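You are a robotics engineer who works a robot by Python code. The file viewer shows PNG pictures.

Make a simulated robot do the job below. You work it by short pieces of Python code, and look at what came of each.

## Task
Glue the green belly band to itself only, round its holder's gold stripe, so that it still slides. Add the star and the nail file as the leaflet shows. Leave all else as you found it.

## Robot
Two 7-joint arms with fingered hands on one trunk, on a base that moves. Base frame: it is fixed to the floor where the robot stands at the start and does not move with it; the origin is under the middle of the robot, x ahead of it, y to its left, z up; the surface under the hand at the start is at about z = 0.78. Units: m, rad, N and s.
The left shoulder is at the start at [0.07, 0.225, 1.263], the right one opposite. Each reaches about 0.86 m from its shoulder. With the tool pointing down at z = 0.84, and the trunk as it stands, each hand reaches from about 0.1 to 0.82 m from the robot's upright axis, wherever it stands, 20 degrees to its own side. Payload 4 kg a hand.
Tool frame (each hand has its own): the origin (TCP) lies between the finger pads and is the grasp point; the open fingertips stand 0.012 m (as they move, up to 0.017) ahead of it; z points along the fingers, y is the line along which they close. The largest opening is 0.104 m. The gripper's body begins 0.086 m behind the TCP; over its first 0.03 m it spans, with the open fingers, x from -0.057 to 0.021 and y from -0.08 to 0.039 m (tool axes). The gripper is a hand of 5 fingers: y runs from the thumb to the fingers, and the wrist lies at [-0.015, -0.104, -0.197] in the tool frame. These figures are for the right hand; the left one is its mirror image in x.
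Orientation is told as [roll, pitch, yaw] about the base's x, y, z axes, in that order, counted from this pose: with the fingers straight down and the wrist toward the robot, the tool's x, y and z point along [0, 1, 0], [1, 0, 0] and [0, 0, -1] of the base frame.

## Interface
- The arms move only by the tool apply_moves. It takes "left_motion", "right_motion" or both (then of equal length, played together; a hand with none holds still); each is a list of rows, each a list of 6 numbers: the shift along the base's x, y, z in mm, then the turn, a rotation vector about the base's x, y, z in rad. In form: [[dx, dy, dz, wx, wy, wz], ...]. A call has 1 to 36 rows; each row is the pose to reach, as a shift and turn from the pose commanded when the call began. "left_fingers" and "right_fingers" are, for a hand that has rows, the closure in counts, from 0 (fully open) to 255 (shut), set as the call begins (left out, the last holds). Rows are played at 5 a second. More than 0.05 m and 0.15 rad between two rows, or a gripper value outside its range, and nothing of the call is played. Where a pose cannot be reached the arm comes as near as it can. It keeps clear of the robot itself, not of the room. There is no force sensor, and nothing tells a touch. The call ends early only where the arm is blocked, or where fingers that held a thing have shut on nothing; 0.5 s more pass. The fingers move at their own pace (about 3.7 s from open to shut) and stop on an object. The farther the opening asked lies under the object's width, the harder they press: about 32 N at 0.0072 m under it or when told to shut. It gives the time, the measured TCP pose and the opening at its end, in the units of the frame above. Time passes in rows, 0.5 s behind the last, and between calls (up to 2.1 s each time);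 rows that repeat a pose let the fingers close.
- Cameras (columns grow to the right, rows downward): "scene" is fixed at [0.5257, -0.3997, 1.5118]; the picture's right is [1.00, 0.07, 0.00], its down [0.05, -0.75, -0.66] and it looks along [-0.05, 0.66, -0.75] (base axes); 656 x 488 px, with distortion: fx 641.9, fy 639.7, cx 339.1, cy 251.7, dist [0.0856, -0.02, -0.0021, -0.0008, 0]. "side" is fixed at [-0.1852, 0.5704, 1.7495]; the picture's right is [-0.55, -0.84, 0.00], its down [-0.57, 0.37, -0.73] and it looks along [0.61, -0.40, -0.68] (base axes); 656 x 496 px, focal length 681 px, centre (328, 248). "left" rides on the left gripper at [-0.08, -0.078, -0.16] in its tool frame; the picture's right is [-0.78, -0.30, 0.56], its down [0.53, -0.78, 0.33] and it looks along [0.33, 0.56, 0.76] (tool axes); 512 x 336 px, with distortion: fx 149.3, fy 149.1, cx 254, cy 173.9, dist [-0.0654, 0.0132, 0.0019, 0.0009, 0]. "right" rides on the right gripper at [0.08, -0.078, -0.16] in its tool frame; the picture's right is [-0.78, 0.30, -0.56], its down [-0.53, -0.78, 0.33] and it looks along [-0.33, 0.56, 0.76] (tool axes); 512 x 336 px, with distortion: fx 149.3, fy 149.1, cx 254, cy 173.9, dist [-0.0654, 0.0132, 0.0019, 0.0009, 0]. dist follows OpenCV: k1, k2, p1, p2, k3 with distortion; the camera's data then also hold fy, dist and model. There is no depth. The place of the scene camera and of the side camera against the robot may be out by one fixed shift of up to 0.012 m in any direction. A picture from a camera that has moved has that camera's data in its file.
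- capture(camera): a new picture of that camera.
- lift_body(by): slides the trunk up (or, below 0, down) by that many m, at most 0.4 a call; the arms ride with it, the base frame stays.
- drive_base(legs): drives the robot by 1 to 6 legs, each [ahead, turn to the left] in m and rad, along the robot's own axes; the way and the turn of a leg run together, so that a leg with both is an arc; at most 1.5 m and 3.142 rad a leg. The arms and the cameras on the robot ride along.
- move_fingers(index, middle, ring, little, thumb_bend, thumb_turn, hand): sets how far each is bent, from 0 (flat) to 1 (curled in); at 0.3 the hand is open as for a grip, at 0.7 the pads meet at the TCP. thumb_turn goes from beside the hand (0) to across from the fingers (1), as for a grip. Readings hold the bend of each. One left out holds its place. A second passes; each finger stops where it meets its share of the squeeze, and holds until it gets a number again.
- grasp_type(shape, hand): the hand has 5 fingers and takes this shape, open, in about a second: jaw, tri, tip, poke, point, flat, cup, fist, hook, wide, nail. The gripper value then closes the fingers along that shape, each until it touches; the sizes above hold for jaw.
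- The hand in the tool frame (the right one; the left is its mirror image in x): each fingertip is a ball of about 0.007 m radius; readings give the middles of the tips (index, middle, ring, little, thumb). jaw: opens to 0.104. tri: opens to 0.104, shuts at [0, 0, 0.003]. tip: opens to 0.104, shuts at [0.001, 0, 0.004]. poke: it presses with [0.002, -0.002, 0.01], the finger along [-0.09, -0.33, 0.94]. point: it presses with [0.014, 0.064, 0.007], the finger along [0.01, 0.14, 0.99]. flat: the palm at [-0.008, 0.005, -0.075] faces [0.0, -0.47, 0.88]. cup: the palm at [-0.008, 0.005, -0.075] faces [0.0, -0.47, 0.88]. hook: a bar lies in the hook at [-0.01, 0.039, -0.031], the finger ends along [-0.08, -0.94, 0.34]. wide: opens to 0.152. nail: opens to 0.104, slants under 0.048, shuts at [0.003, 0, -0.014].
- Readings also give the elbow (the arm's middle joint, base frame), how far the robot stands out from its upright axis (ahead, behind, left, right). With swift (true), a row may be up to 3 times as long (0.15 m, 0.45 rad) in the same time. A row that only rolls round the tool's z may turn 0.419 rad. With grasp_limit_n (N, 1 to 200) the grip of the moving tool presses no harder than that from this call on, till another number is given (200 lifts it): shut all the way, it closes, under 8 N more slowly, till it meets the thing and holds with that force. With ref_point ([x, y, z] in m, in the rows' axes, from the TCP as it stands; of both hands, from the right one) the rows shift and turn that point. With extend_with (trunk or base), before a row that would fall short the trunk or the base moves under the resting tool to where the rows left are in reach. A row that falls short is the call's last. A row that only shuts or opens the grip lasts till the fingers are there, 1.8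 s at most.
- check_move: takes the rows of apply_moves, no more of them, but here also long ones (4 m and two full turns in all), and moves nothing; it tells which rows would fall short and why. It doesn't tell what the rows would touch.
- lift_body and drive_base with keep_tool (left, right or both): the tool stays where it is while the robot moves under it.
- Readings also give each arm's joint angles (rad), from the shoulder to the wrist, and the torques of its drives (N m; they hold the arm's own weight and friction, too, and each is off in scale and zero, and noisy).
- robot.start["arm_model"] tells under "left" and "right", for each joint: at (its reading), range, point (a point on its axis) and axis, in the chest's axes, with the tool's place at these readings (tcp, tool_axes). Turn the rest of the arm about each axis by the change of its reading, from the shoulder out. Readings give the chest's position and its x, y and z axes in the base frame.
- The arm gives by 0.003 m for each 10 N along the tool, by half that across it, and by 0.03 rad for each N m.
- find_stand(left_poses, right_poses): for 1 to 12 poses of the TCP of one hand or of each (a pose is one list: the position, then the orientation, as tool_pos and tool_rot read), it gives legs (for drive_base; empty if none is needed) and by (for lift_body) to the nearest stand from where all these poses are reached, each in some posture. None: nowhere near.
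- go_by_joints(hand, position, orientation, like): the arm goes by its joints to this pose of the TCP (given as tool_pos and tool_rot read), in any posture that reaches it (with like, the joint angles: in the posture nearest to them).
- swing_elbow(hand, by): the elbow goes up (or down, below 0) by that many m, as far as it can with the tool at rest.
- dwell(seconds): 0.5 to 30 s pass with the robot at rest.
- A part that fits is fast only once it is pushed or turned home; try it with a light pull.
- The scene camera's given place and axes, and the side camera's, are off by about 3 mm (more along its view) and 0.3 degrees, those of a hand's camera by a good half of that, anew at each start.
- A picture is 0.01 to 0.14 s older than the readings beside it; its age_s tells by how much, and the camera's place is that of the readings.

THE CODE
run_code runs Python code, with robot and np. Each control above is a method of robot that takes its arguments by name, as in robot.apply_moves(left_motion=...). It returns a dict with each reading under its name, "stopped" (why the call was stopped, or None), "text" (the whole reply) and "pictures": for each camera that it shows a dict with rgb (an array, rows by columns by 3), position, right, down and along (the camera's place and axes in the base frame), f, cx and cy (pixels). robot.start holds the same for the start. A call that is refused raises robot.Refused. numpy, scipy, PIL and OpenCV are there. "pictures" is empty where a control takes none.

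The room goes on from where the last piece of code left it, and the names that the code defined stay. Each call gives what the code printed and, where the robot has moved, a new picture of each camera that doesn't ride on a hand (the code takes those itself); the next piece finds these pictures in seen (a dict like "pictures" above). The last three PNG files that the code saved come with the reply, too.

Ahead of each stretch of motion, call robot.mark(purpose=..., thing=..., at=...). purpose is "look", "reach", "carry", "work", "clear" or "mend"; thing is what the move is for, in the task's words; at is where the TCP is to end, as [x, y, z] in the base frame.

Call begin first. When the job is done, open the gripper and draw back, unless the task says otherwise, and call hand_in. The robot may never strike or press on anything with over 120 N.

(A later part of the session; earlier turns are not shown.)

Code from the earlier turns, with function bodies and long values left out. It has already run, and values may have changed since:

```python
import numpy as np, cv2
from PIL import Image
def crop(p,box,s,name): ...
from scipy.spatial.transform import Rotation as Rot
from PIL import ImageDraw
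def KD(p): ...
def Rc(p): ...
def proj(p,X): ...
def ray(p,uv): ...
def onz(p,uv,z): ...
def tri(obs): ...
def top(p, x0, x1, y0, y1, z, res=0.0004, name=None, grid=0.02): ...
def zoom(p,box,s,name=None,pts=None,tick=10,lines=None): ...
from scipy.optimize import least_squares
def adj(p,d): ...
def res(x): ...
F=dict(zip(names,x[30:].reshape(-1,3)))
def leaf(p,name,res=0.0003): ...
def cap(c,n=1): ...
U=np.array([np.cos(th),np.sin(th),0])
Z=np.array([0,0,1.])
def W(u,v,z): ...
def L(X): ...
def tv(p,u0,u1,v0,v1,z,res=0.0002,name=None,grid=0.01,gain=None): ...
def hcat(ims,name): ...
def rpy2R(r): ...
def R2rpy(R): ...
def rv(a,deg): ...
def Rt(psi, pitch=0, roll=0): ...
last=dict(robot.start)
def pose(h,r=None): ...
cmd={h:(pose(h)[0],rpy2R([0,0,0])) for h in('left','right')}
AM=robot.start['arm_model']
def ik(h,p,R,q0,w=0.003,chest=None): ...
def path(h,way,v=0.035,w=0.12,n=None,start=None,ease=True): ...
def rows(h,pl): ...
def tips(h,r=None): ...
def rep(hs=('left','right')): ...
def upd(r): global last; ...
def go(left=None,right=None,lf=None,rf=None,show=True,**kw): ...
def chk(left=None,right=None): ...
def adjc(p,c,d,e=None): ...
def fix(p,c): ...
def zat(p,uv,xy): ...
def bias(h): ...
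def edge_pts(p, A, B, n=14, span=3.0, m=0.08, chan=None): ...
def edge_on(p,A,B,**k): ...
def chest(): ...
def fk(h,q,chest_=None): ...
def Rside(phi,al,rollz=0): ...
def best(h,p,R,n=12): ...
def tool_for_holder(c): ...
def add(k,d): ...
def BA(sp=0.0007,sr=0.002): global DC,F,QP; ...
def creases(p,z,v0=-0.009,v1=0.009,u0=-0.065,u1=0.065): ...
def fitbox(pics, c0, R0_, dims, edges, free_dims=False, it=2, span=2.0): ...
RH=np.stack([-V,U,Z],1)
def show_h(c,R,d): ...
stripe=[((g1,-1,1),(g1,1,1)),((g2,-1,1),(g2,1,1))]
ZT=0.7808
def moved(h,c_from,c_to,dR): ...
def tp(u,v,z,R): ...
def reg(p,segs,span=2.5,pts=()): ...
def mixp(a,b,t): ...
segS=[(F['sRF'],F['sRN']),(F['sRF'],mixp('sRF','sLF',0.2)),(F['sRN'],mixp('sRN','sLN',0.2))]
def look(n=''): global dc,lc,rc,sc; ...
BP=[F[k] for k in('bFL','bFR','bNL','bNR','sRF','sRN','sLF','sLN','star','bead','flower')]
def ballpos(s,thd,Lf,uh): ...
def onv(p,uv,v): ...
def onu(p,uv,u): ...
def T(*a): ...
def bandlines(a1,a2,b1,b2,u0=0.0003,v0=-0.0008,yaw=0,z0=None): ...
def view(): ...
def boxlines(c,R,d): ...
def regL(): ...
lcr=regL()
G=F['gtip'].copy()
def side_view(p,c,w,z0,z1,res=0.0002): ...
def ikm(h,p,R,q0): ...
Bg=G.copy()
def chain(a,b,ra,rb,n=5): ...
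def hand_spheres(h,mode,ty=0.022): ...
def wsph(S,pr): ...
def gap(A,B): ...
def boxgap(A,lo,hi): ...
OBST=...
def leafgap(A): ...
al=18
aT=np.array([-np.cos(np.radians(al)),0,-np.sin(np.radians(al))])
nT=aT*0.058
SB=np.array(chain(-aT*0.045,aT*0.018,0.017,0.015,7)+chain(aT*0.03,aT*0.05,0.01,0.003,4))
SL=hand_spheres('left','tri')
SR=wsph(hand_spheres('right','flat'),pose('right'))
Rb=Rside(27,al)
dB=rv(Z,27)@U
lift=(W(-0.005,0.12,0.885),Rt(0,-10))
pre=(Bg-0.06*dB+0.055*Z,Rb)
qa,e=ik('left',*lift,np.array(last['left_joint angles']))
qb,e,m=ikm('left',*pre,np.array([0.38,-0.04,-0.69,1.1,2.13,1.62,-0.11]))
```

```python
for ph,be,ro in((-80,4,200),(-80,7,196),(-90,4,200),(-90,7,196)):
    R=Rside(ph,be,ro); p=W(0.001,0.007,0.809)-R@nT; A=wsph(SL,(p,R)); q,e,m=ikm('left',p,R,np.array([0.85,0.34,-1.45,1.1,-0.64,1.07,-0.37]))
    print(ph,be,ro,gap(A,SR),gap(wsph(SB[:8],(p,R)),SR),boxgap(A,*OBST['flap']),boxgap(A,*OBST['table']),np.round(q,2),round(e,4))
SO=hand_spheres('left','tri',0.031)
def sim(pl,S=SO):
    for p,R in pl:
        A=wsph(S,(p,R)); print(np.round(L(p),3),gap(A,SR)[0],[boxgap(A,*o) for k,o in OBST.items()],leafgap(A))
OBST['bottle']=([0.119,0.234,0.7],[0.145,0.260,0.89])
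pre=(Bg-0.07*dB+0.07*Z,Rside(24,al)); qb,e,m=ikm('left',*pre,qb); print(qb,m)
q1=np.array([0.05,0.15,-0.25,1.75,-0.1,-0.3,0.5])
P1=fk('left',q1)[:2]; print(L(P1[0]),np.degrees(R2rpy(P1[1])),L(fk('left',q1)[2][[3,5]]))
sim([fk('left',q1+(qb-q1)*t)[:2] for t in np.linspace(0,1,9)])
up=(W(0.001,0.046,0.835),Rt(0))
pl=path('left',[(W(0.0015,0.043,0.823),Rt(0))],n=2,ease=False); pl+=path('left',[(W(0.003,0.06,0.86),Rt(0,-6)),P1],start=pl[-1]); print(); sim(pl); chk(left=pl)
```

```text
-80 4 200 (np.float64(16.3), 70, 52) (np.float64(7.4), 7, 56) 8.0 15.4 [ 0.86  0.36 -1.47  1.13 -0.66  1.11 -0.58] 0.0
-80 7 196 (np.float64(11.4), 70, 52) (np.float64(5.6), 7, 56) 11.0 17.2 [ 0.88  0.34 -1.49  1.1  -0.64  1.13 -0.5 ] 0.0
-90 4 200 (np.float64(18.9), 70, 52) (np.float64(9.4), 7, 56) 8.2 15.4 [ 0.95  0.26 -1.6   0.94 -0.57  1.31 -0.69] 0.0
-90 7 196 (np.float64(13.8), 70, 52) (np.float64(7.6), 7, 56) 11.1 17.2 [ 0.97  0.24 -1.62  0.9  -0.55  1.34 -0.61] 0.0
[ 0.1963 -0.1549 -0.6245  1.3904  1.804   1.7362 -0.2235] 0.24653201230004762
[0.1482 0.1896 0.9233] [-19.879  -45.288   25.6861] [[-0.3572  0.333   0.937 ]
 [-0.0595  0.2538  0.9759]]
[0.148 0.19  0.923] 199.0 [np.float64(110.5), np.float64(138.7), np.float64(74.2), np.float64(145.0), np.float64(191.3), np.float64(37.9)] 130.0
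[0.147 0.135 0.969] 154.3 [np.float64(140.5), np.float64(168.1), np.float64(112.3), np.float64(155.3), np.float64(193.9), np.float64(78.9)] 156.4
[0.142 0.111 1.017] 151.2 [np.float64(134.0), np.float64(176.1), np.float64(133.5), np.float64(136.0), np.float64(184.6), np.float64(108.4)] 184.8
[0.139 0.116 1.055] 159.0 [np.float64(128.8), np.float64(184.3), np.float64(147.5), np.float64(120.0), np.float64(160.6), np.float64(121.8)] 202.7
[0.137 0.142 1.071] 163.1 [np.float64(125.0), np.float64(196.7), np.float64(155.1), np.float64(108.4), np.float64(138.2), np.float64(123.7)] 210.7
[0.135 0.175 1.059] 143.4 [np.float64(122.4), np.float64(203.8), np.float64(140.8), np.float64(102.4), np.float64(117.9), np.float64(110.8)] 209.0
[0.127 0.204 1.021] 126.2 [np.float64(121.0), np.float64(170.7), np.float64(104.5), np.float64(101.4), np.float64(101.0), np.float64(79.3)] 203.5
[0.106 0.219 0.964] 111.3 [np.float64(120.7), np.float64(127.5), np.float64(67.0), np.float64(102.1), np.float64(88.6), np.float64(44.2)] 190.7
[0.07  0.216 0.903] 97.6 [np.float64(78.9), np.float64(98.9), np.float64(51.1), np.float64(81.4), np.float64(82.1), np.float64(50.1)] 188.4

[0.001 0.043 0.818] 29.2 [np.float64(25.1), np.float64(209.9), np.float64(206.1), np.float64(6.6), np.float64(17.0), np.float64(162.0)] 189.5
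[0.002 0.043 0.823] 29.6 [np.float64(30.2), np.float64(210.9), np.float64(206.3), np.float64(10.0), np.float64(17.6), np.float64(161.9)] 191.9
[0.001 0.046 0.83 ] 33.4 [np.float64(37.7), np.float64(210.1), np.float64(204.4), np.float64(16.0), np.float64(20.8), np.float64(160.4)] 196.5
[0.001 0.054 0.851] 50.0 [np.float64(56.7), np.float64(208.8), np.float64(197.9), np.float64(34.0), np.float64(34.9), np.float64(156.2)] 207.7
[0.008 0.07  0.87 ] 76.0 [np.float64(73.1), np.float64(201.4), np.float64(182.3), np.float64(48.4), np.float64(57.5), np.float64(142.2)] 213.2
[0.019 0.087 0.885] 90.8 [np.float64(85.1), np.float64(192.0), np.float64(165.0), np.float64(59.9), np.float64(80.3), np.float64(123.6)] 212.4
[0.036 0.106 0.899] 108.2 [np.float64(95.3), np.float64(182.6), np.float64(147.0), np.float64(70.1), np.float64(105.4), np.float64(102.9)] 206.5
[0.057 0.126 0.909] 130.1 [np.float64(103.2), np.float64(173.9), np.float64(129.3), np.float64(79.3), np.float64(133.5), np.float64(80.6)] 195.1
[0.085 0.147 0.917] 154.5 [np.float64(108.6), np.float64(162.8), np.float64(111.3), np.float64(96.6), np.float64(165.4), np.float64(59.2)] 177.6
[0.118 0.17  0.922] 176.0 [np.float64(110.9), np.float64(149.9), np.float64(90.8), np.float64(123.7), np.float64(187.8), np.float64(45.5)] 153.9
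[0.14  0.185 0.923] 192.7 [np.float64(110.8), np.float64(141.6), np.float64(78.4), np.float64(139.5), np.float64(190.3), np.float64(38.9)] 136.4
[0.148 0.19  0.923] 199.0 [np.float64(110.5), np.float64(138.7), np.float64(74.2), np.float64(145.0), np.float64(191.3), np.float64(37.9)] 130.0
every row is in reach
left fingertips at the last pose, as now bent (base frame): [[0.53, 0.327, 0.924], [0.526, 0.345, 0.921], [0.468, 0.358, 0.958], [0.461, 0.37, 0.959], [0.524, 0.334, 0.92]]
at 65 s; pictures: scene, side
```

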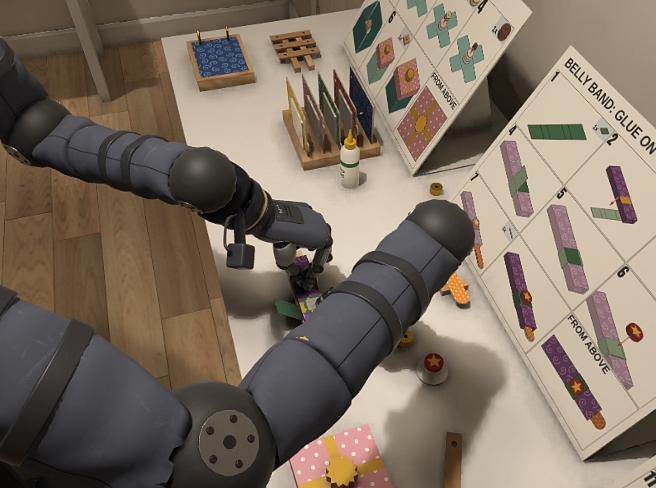

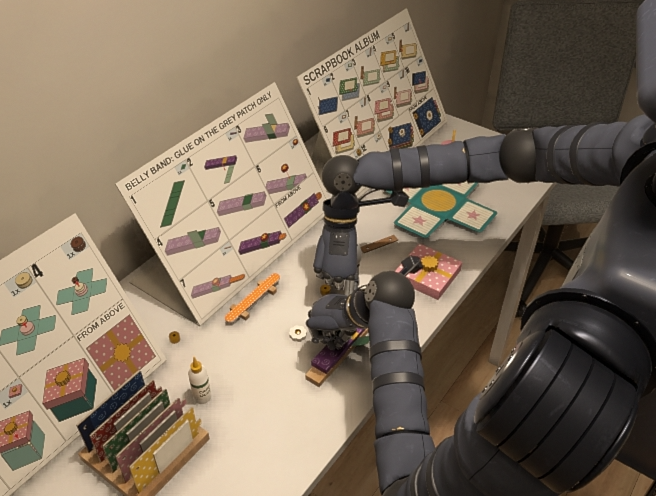

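```python
robot.mark(purpose='reach',thing='glue',at=list(map(float,Bg)))
go(left=pl[:2],show=False)
go(left=pl[2:],lf=135); rep(('right',))
qa=np.array(last['left_joint angles'])
sim([fk('left',qa+(qb-qa)*t)[:2] for t in np.linspace(0,1,9)])
sc=fix(cap('scene'),'scene'); dc=fix(cap('side'),'side')
zoom(sc,(260,240,360,340),9,'a.png'); zoom(dc,(300,280,400,390),9,'b.png')
```

```text
t 68.6 stopped None chest [-0.0006, -0.0008, 1.2622]
left uvz [150.4 188.  923.8] err mm [ 2.2 -1.6  0.5] rot err [-0.003  0.006 -0.   ] w 0.0486 tri [0.51, 0.52, 0.95, 0.96, 0.51, 1.0]
  q [0.169, 0.41, -0.545, 1.752, -0.621, -0.429, 1.306] tau [8.73, 1.95, 3.16, 6.22, -0.48, 0.63, -0.09] elbow [0.0041, 0.3738, 0.9631]
  tips [[-0.0091, 0.0315, 0.0041], [0.0087, 0.0312, 0.0038], [0.0255, -0.0068, -0.055], [0.0357, -0.008, -0.0614], [0.0, -0.032, 0.0033]]
t 68.6 stopped None chest [-0.0006, -0.0008, 1.2622]
right uvz [ 70.1 -84.8 814.8] err mm [-1.5  1.1 -3. ] rot err [-0. -0.  0.] w 0.0509 fingers [0.0, 1.0, 1.0, 1.0, 0.99, 0.87]
  q [0.908, 0.471, -1.15, 1.229, 1.347, -1.401, -1.457] tau [12.47, 0.76, 6.88, 2.72, 0.52, -0.06, -0.03] elbow [0.4228, -0.2204, 1.084]
  tips [[0.0117, 0.0963, -0.0253], [-0.0099, -0.0067, -0.0579], [-0.025, -0.0098, -0.0628], [-0.0367, -0.0093, -0.0674], [0.0182, 0.0304, -0.0256]]
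[0.148 0.187 0.923] 196.3 [np.float64(110.2), np.float64(139.5), np.float64(75.8), np.float64(143.3), np.float64(190.5), np.float64(37.7)] 130.1
[0.127 0.106 0.936] 116.2 [np.float64(123.8), np.float64(165.0), np.float64(114.2), np.float64(122.9), np.float64(171.1), np.float64(77.2)] 153.3
[0.107 0.054 0.982] 85.8 [np.float64(131.9), np.float64(174.7), np.float64(135.7), np.float64(135.6), np.float64(165.3), np.float64(116.6)] 185.2
[0.099 0.043 1.039] 87.0 [np.float64(125.5), np.float64(181.4), np.float64(146.2), np.float64(118.9), np.float64(161.4), np.float64(138.3)] 215.4
[0.102 0.07  1.083] 112.3 [np.float64(120.8), np.float64(192.8), np.float64(161.3), np.float64(106.1), np.float64(138.6), np.float64(146.8)] 232.0
[0.113 0.121 1.092] 144.1 [np.float64(117.8), np.float64(208.4), np.float64(174.2), np.float64(99.0), np.float64(117.6), np.float64(140.6)] 230.0
[0.119 0.176 1.058] 126.5 [np.float64(116.8), np.float64(201.4), np.float64(135.7), np.float64(98.0), np.float64(99.7), np.float64(106.9)] 216.5
[0.108 0.212 0.988] 112.0 [np.float64(117.8), np.float64(145.5), np.float64(83.6), np.float64(99.8), np.float64(87.0), np.float64(54.3)] 202.2
[0.069 0.216 0.902] 98.0 [np.float64(78.2), np.float64(98.7), np.float64(51.1), np.float64(80.8), np.float64(81.6), np.float64(50.3)] 188.7
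at 69 s; pictures: scene, side, a.png, b.png
```

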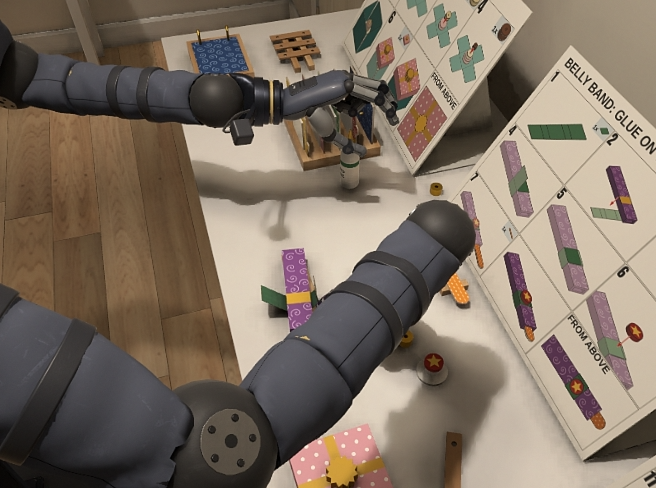

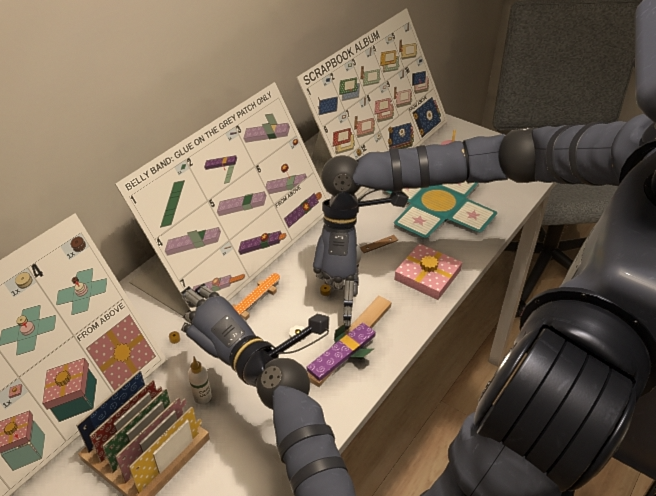

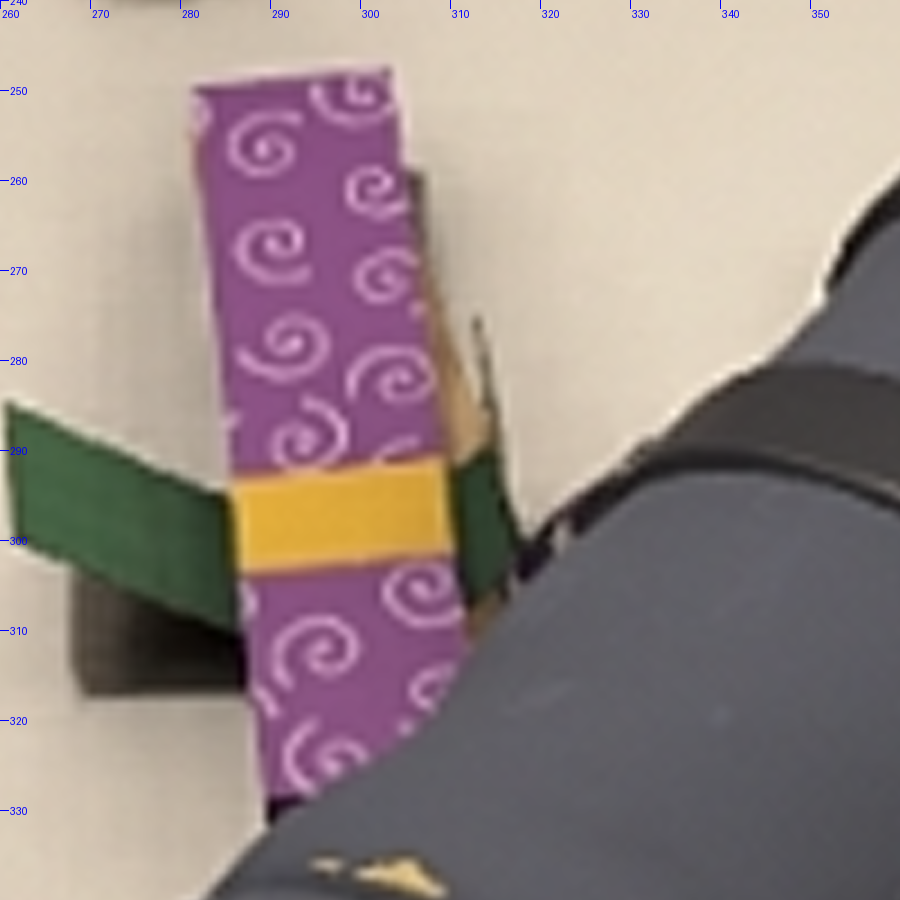

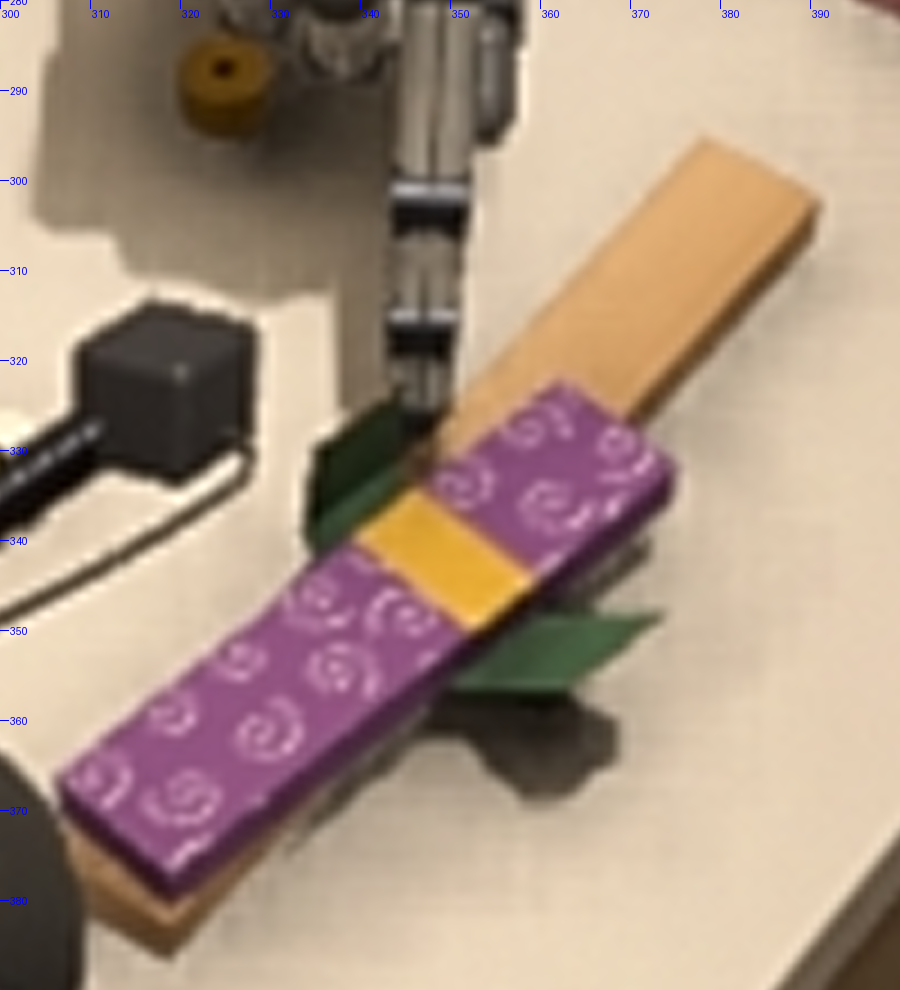

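```python
look()
rcr=reg(rc,[(mixp('sRN','sLN',0.03),mixp('sRN','sLN',0.2)),segS[0]],span=4)
zoom(lc,(0,0,512,336),2.5,'a.png',tick=20,pts=BP)
zoom(rcr,(215,70,320,170),10,'b.png')
print('near'); T((sc,(260.4,284.0)),(dc,(363.0,357.0))); T((sc,(261.6,300.0)),(dc,(374.0,348.4)))
print('far tip L'); T((sc,(312.8,274.8)),(dc,(335.0,330.0))); print('far crease L'); T((sc,(314.8,289.6)),(dc,(333.6,338.6)))
print('holder'); T((sc,(281.2,249.6)),(dc,(319.0,377.3))); T((sc,(303.4,247.2)),(dc,(306.0,366.6))); T((sc,(289.5,328.8)),(dc,(375.3,331.0)))
```

```text
reg [ 0.0035 -0.0012 -0.0003 -0.0007 -0.0009 -0.0001] 15 2.3888603481330004
near
[-57.1  44.2 822.6] [array([ 0.3, -0.2]), array([0.3, 0.1])]
[-61.5  17.4 822.2] [array([ 0.2, -0.1]), array([0.2, 0.1])]
far tip L
[ 12.2  31.1 832.5] [array([-0.1,  0.1]), array([-0.1, -0.1])]
far crease L
[ 15.   28.7 803.4] [array([ 0.8, -0.5]), array([0.7, 0.4])]
holder
[-13.7 112.2 804.9] [array([ 0., -0.]), array([0., 0.])]
[ 18.1 107.5 804.8] [array([-0.2,  0.1]), array([-0.1, -0.1])]
[-35.6 -27.5 806.9] [array([ 0.2, -0.1]), array([0.2, 0.1])]
at 69 s; pictures: a.png, b.png
```

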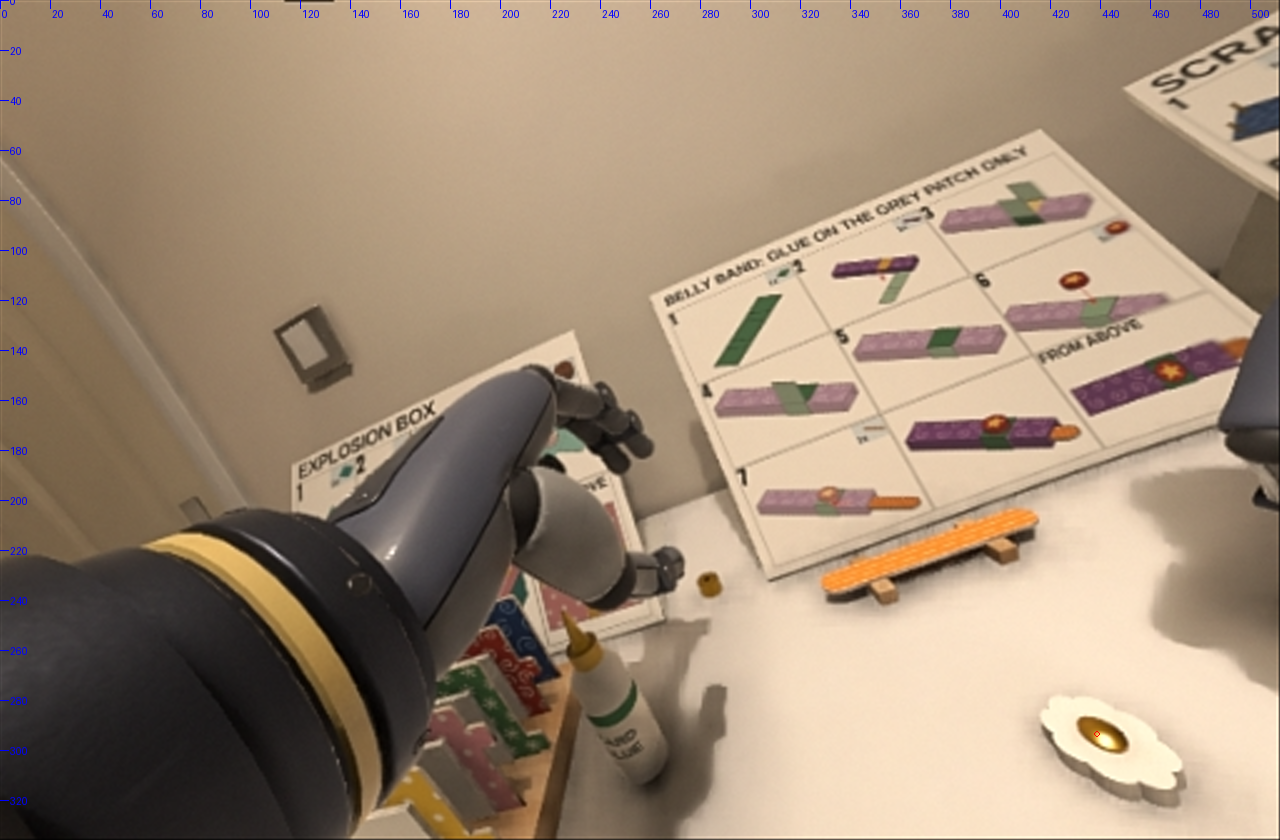

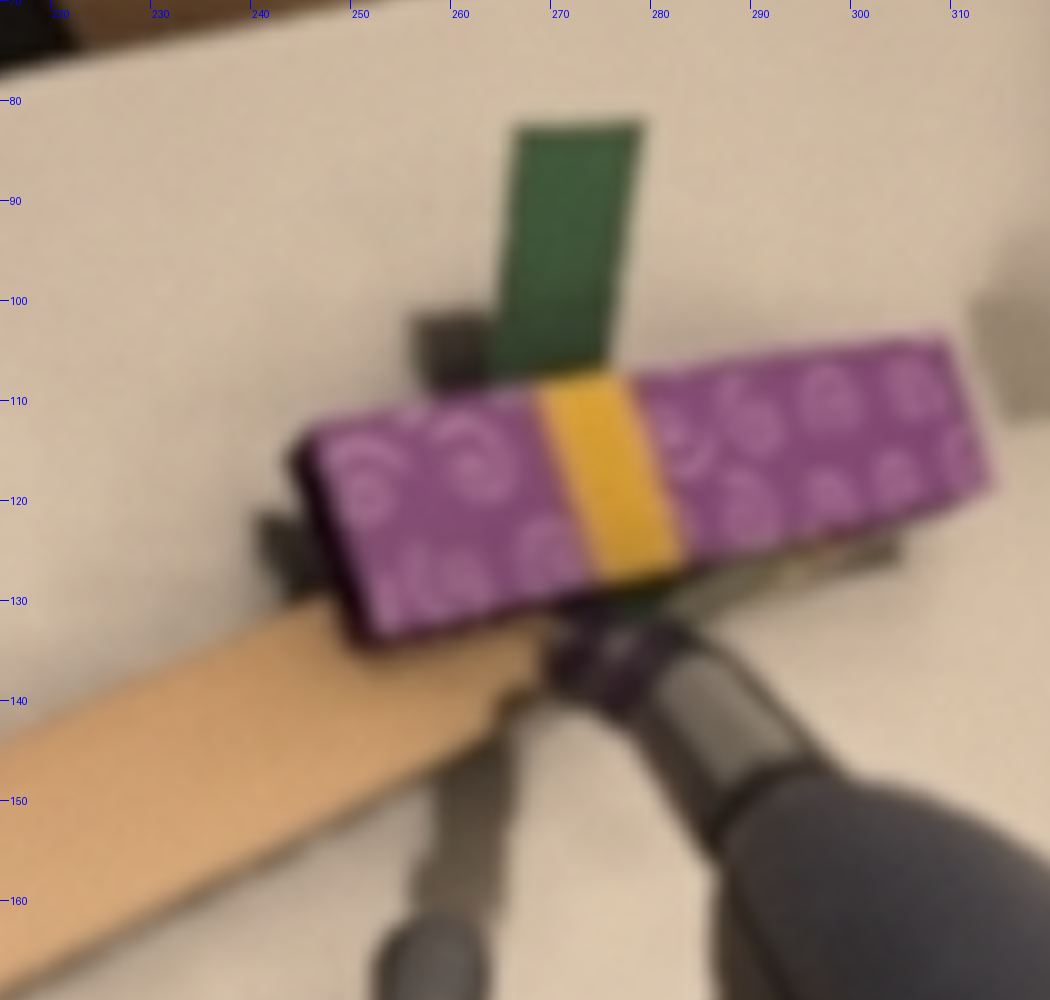

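```python
Ed=[((-1,1,1),(-0.1,1,1)),((0.5,1,1),(1,1,1)),((-1,-1,1),(1,-1,1)),((1,-1,1),(1,1,1)),((-1,-1,1),(-1,1,1))]+stripe
Es4=[((-1,1,1),(0.6,1,1)),((-1,-1,1),(-1,1,1)),((-1,-1,1),(1,-1,1))]+stripe
c,R,d=fitbox([sc,dc],W(-0.0088,0.040,0.7995),rv(Z,-8.9)@RH,[0.140,0.032,0.0116],[Es4,Ed],False,it=3); show_h(c,R,d)
hy=np.degrees(Rot.from_matrix(R@RH.T).as_rotvec()[2])
gp=c-0.025*R[:,0]+0.0018*R[:,1]; gp[2]=0.8046
robot.mark(purpose='mend',thing='holder',at=list(map(float,gp)))
pl=path('left',[(W(0.012,0.085,0.875),Rt(hy,-8)),(gp+0.025*Z,Rt(hy)),(gp,Rt(hy))])
pr=path('right',[tp(0.022,-0.011,0.817,Rt(119,17)),tp(0.04,0.0,0.822,Rt(120,17)),tp(0.038,0.019,0.823,Rt(121,17))],n=8)
go(left=pl,right=pr); view()
```

```text
rms px 0.3520016554368282 144
centre [ -8.9  40.  799.9] dims [140.0066  32.0067  11.6   ] rot deg about U,V,Z [-0.722  -0.541  -9.2224]
t 71.3 stopped None chest [-0.0004, -0.0009, 1.2618]
left uvz [ -3.5  62.  804.9] err mm [-0.4 -2.4  0.3] rot err [ 0.001 -0.001  0.003] w 0.0486 tri [0.51, 0.52, 0.95, 0.96, 0.51, 1.0]
  q [0.332, 0.229, -0.963, 1.777, -0.075, -1.335, 0.853] tau [8.88, -1.98, 2.51, 6.09, -0.55, 0.49, -0.04] elbow [0.0707, 0.332, 0.9587]
  tips [[-0.0091, 0.0315, 0.0041], [0.0087, 0.0312, 0.0038], [0.0255, -0.0068, -0.055], [0.0357, -0.008, -0.0614], [0.0, -0.032, 0.0033]]
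right uvz [ 98.  -59.3 826.7] err mm [-1.2  0.7 -0.9] rot err [ 0.     0.001 -0.004] w 0.0509 fingers [0.0, 1.0, 1.0, 1.0, 0.99, 0.87]
  q [0.972, 0.354, -1.15, 1.077, 1.346, -1.431, -1.511] tau [13.24, 0.89, 6.4, 2.72, 0.54, -0.06, -0.03] elbow [0.4306, -0.1796, 1.0905]
  tips [[0.0117, 0.0963, -0.0253], [-0.0099, -0.0067, -0.0579], [-0.025, -0.0098, -0.0628], [-0.0367, -0.0093, -0.0674], [0.0182, 0.0304, -0.0256]]
[ 37.1209  20.1912 822.8094]
at 71 s; pictures: scene, side, a.png, b.png, c.png
```

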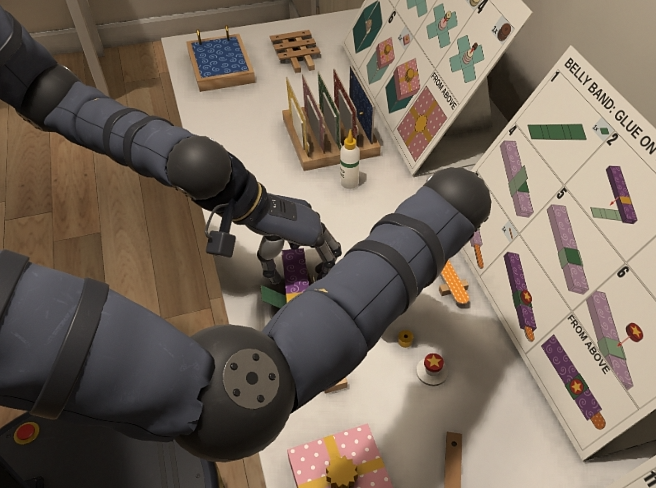

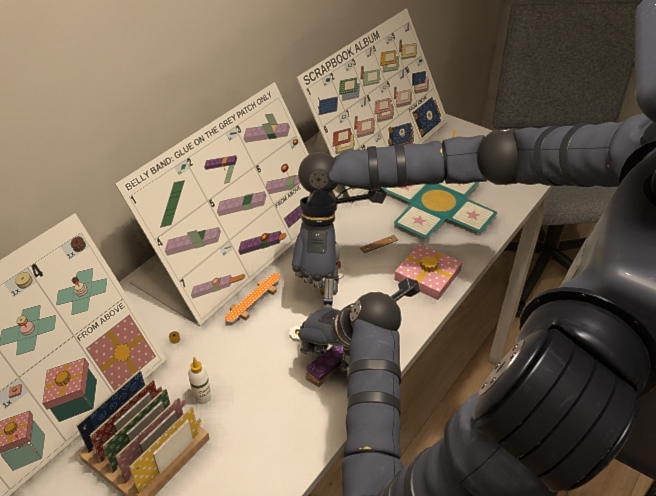

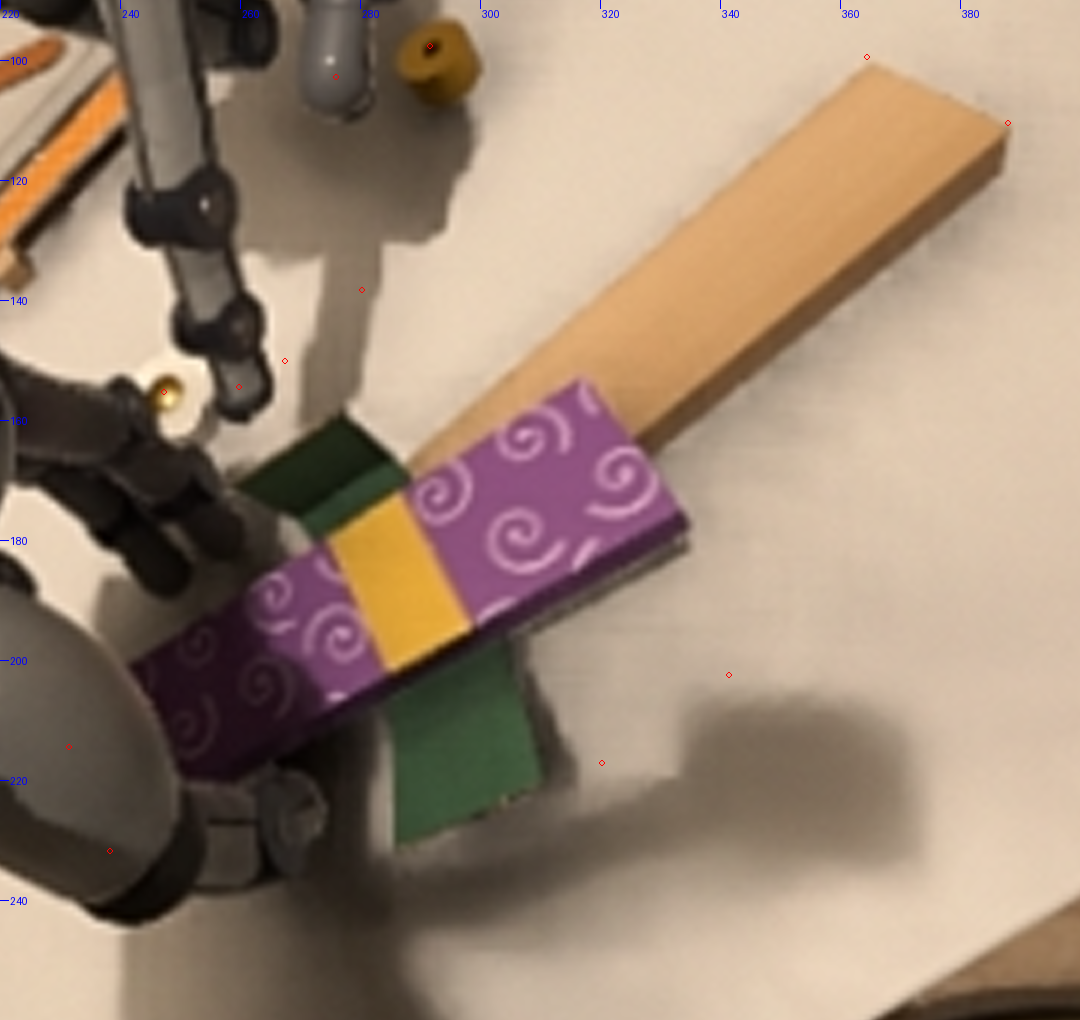

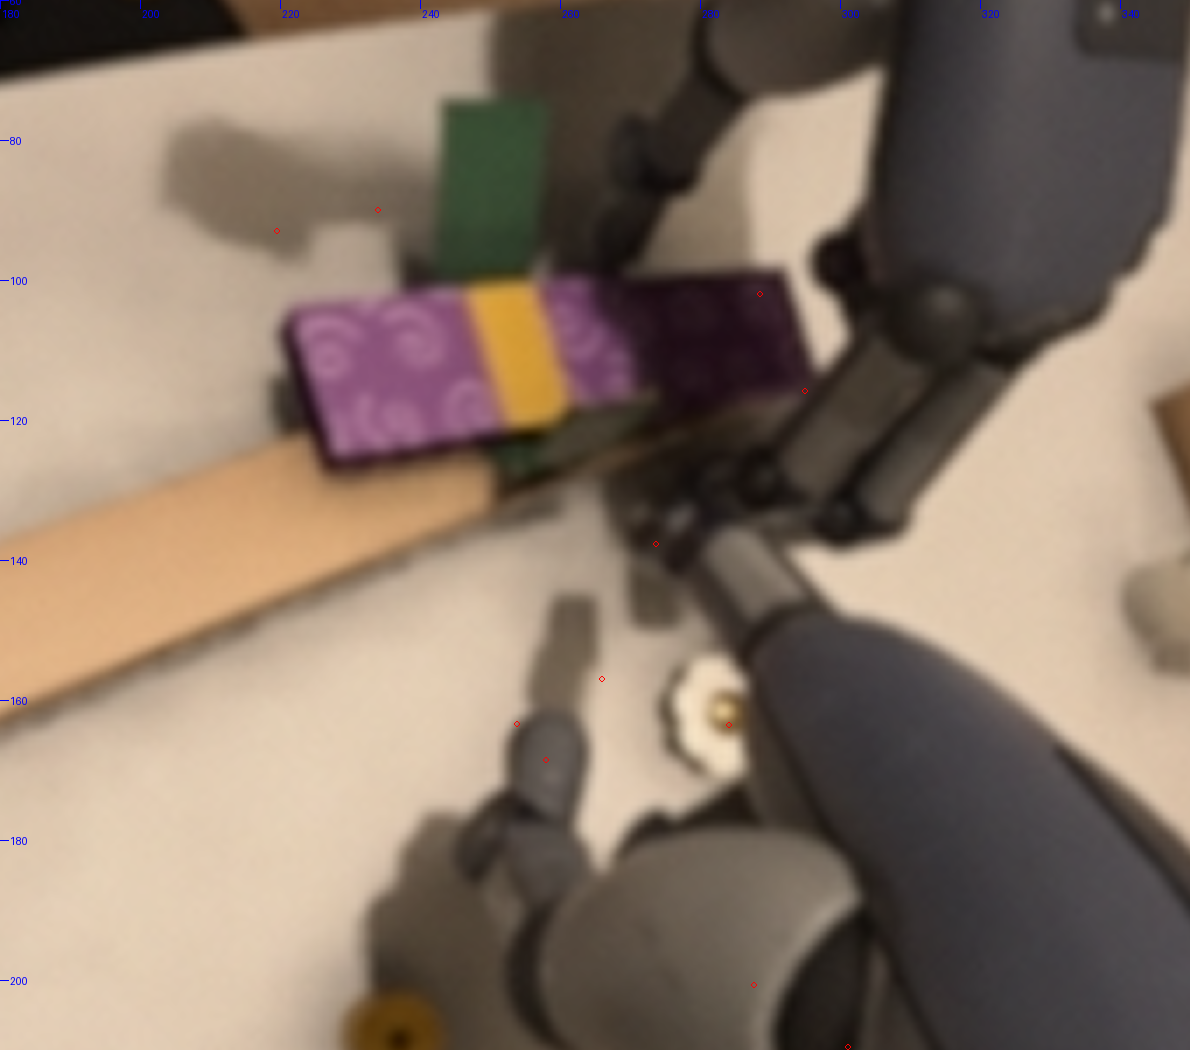

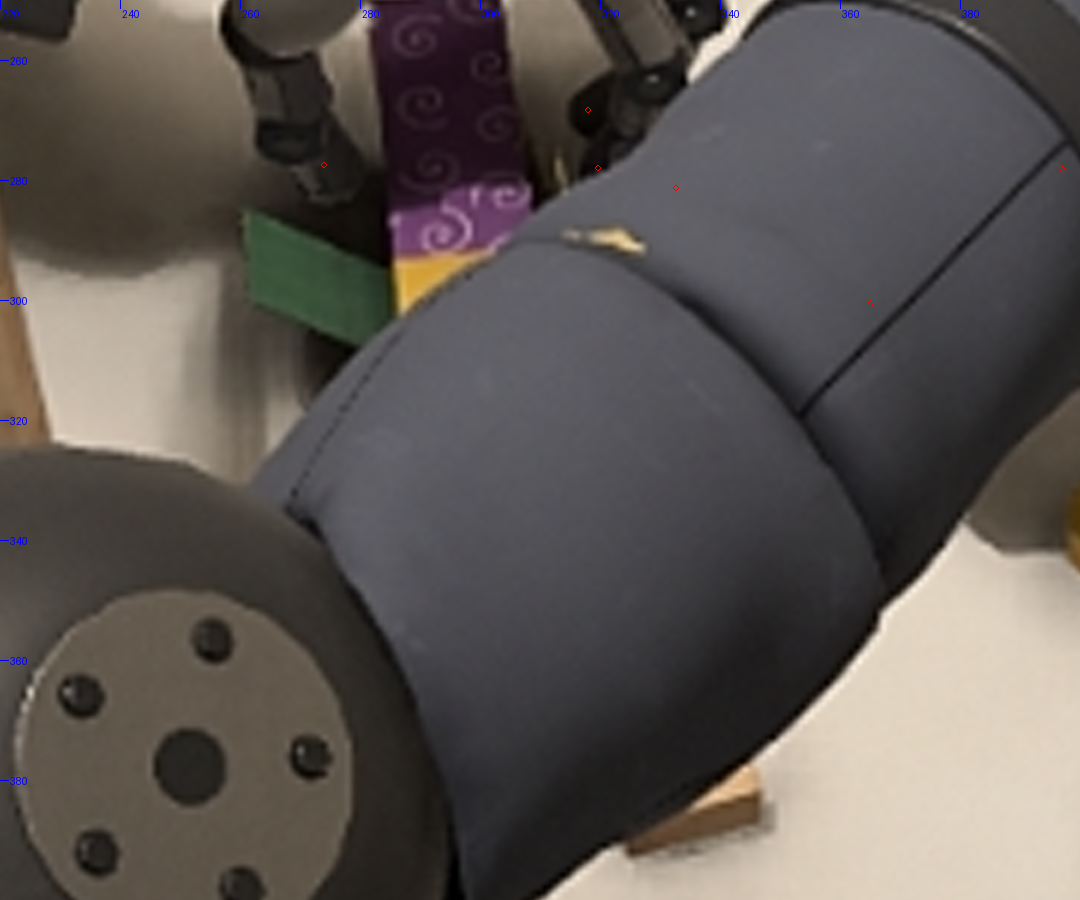

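```python
go(left=[cmd['left']]*2,lf=255,grasp_limit_n=8,show=False)
t1=moved('left',c,W(-0.0005,0.040,c[2]-0.0008),rv(U,0.7)@rv(Z,-hy))
go(left=path('left',[t1],n=7)); view()
```

```text
t 75.0 stopped None chest [-0.0006, -0.0009, 1.2618]
left uvz [  1.1  63.7 804.6] err mm [-0.2 -1.2  0.5] rot err [-0.001  0.003 -0.001] w 0.0265 tri [0.6, 0.6, 1.0, 1.0, 0.59, 1.0]
  q [0.318, 0.164, -0.941, 1.74, -0.173, -1.422, 0.955] tau [8.36, -2.36, 1.97, 6.13, -0.48, 0.47, -0.12] elbow [0.0746, 0.3105, 0.9561]
  tips [[-0.0098, 0.02, 0.0034], [0.0079, 0.0197, 0.0038], [0.0257, -0.0033, -0.0661], [0.0369, -0.0065, -0.0706], [0.0002, -0.0236, 0.0034]]
[ 36.9917  20.1335 822.8094]
at 75 s; pictures: scene, side, a.png, b.png, c.png
```

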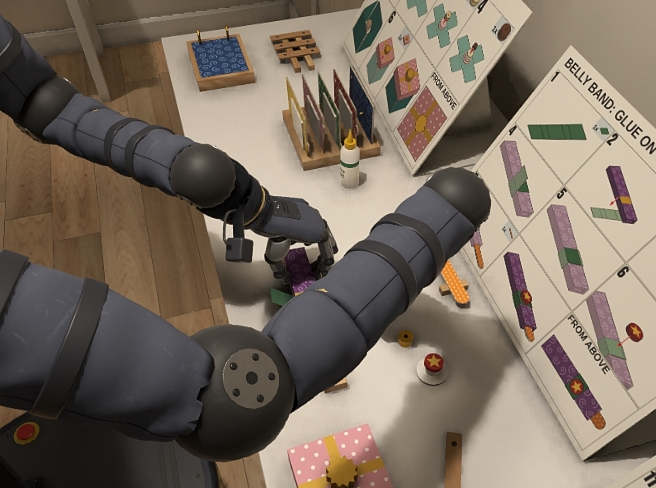

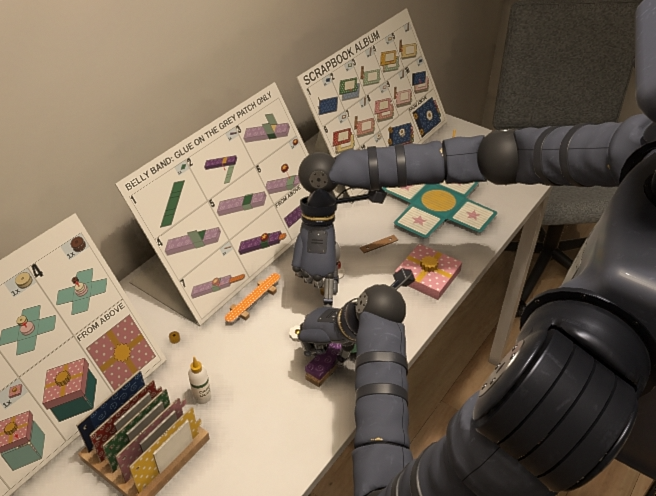

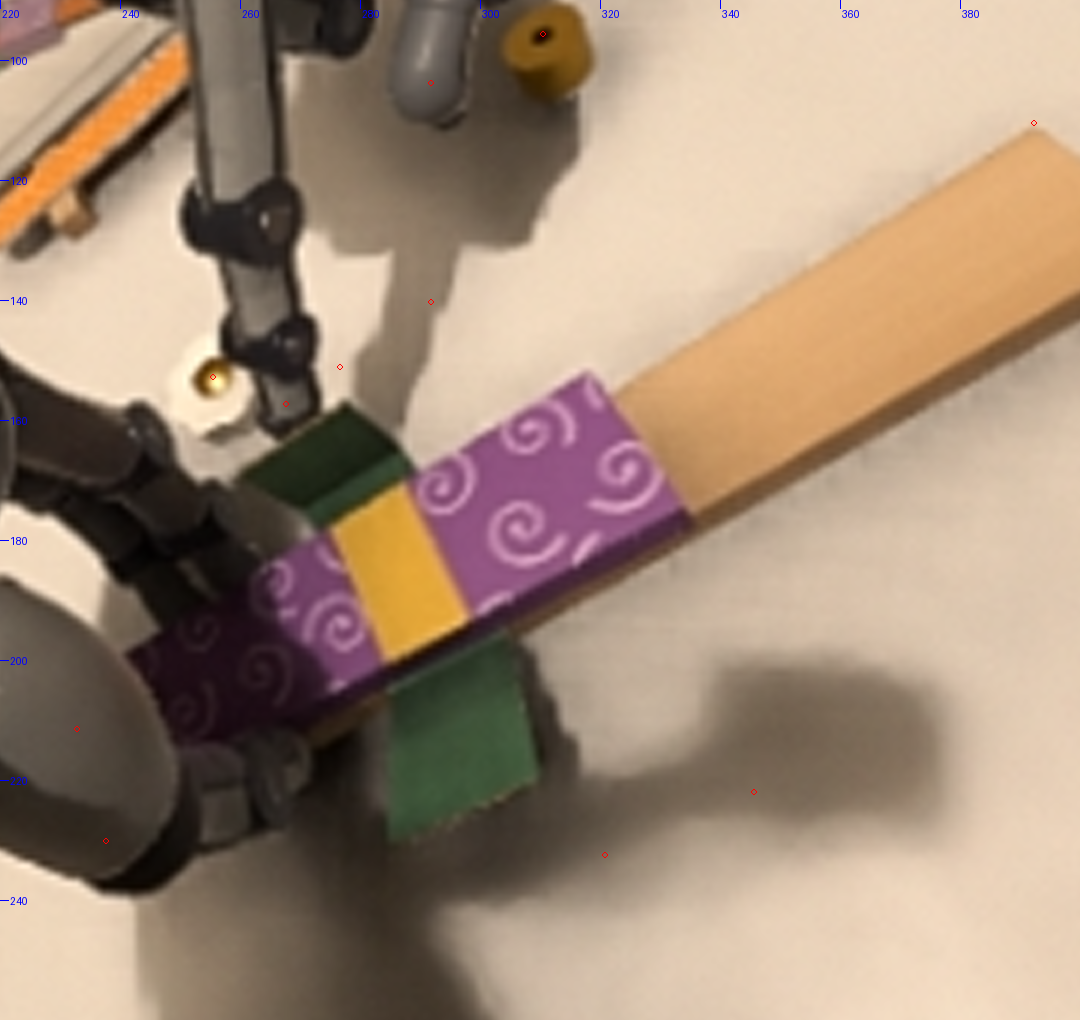

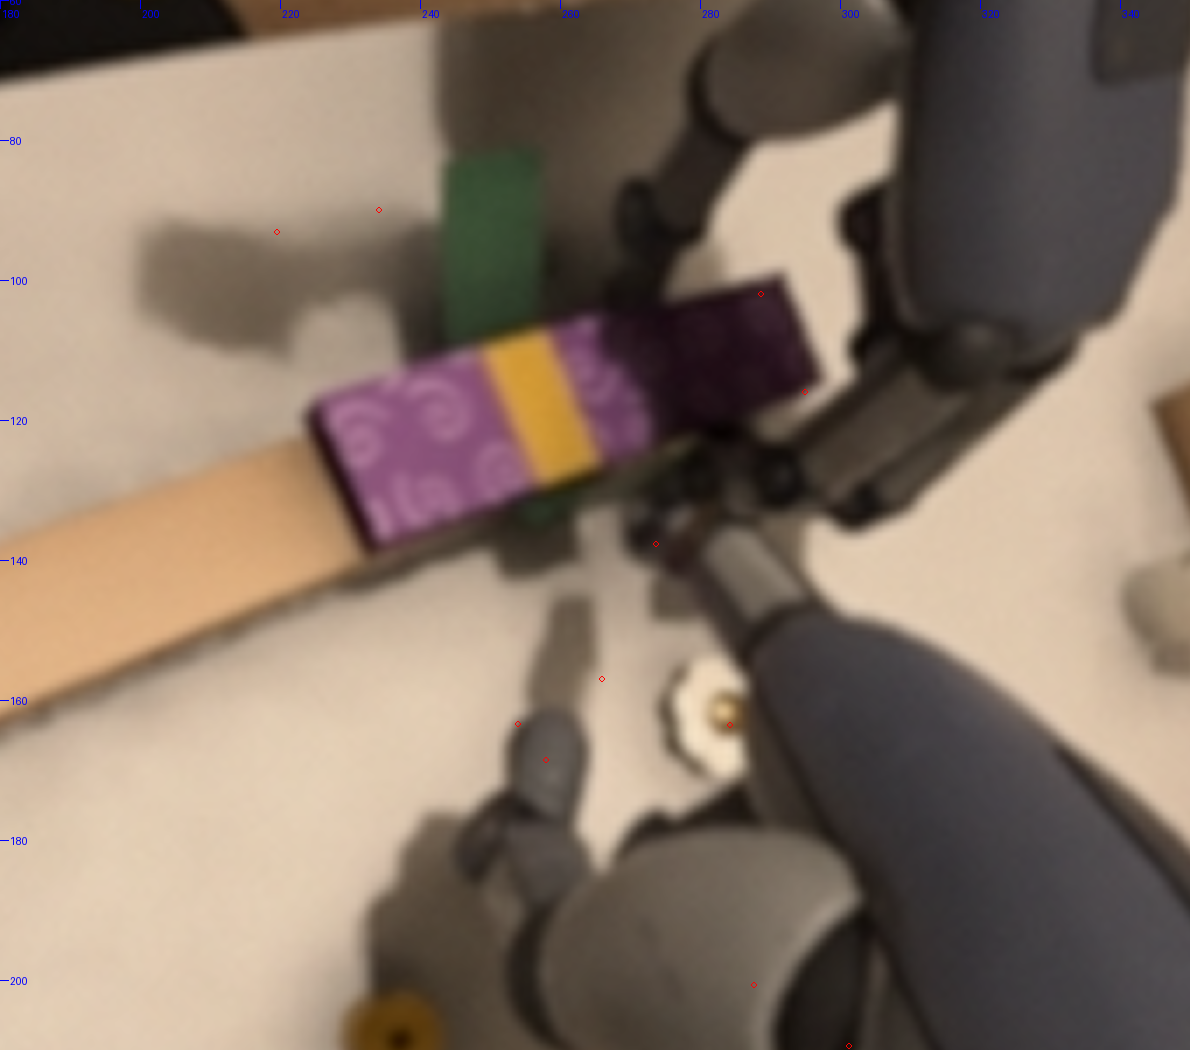

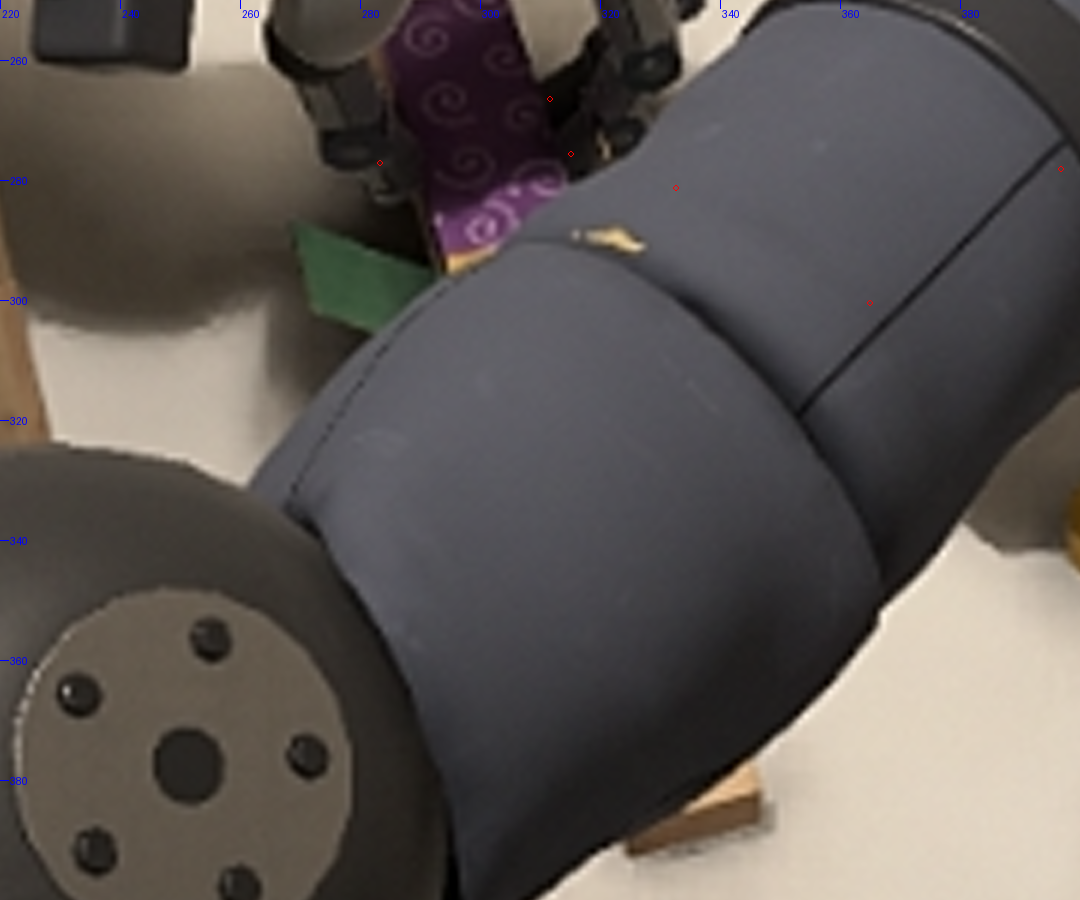

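```python
lcr=reg(lc,segS[:2],span=3,pts=[(F['flower'],(255.5,152.9)),(F['bead'],(310.3,95.8))])
rcr=reg(rc,[segS[0]],span=4,pts=[(F['flower'],(284.2,161.8)),(F['bead'],(237.0,208.6))])
T((lcr,(284.8,230.5)),(sc,(268.5,287.0)),(rcr,(257.5,80.5))); T((lcr,(310.3,219.0)),(sc,(271.8,301.8)),(rcr,(243.3,83.0)))
print('holder');T((lcr,(318.3,151.3)),(rcr,(234,138.2))); T((lcr,(334.0,173.8)),(rcr,(225.5,116.5)))
T((lcr,(287.3,169.6)),(rcr,(257.3,129.6)));T((lcr,(275.0,177.4)),(rcr,(266,126)));T((lcr,(284.6,200.7)),(rcr,(257.7,106.6)));T((lcr,(298.7,193.2)),(rcr,(248.3,109.3)))
print('far tip',L(onz(lcr,(258.0,169.8),0.832))*1000,L(onz(lcr,(277.7,156.4),0.832))*1000)
print('nail'); T((lcr,(267.0,163.0)),(rcr,(275.0,131.2)))
bl=bandlines(41,3,49,47,0.0003,0.0215,0)
zoom(lcr,(240,135,330,235),10,'a.png',lines=bl,pts=tips('right')); zoom(rcr,(215,70,305,160),11,'b.png',lines=bl,pts=tips('right'))
```

```text
reg [ 0.0001  0.     -0.0002  0.0003 -0.0004 -0.001 ] 16 0.3094572636332514
reg [ 0.003  -0.0002  0.0001 -0.0004 -0.0012  0.0006] 8 1.8459538448801032
[-48.   36.  823.3] [array([0.4, 0.3]), array([ 0.1, -0.5]), array([-0.2,  0.1])]
[-48.9   9.7 823.7] [array([-0.1,  0.6]), array([ 0.5, -0.3]), array([-0.4, -0.1])]
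holder
[ 15.9 -31.7 804.3] [array([0.3, 0. ]), array([0.2, 0. ])]
[-16.8 -30.1 806.5] [array([-0.2, -0. ]), array([-0.1, -0. ])]
[ 17.2   9.3 806.3] [array([-0.1, -0. ]), array([-0.1, -0. ])]
[ 17.2  27.4 806.6] [array([-0., -0.]), array([-0., -0.])]
[-15.8  28.5 807.3] [array([0.2, 0. ]), array([0.1, 0. ])]
[-16.3  10.4 806.9] [array([0.3, 0. ]), array([0.2, 0. ])]
far tip [ 23.2304  34.4647 832.    ] [ 22.7469   6.8876 832.    ]
nail
[ 31.4  24.7 823. ] [array([-0.9, -0.1]), array([-0.7, -0. ])]
at 75 s; pictures: a.png, b.png
```

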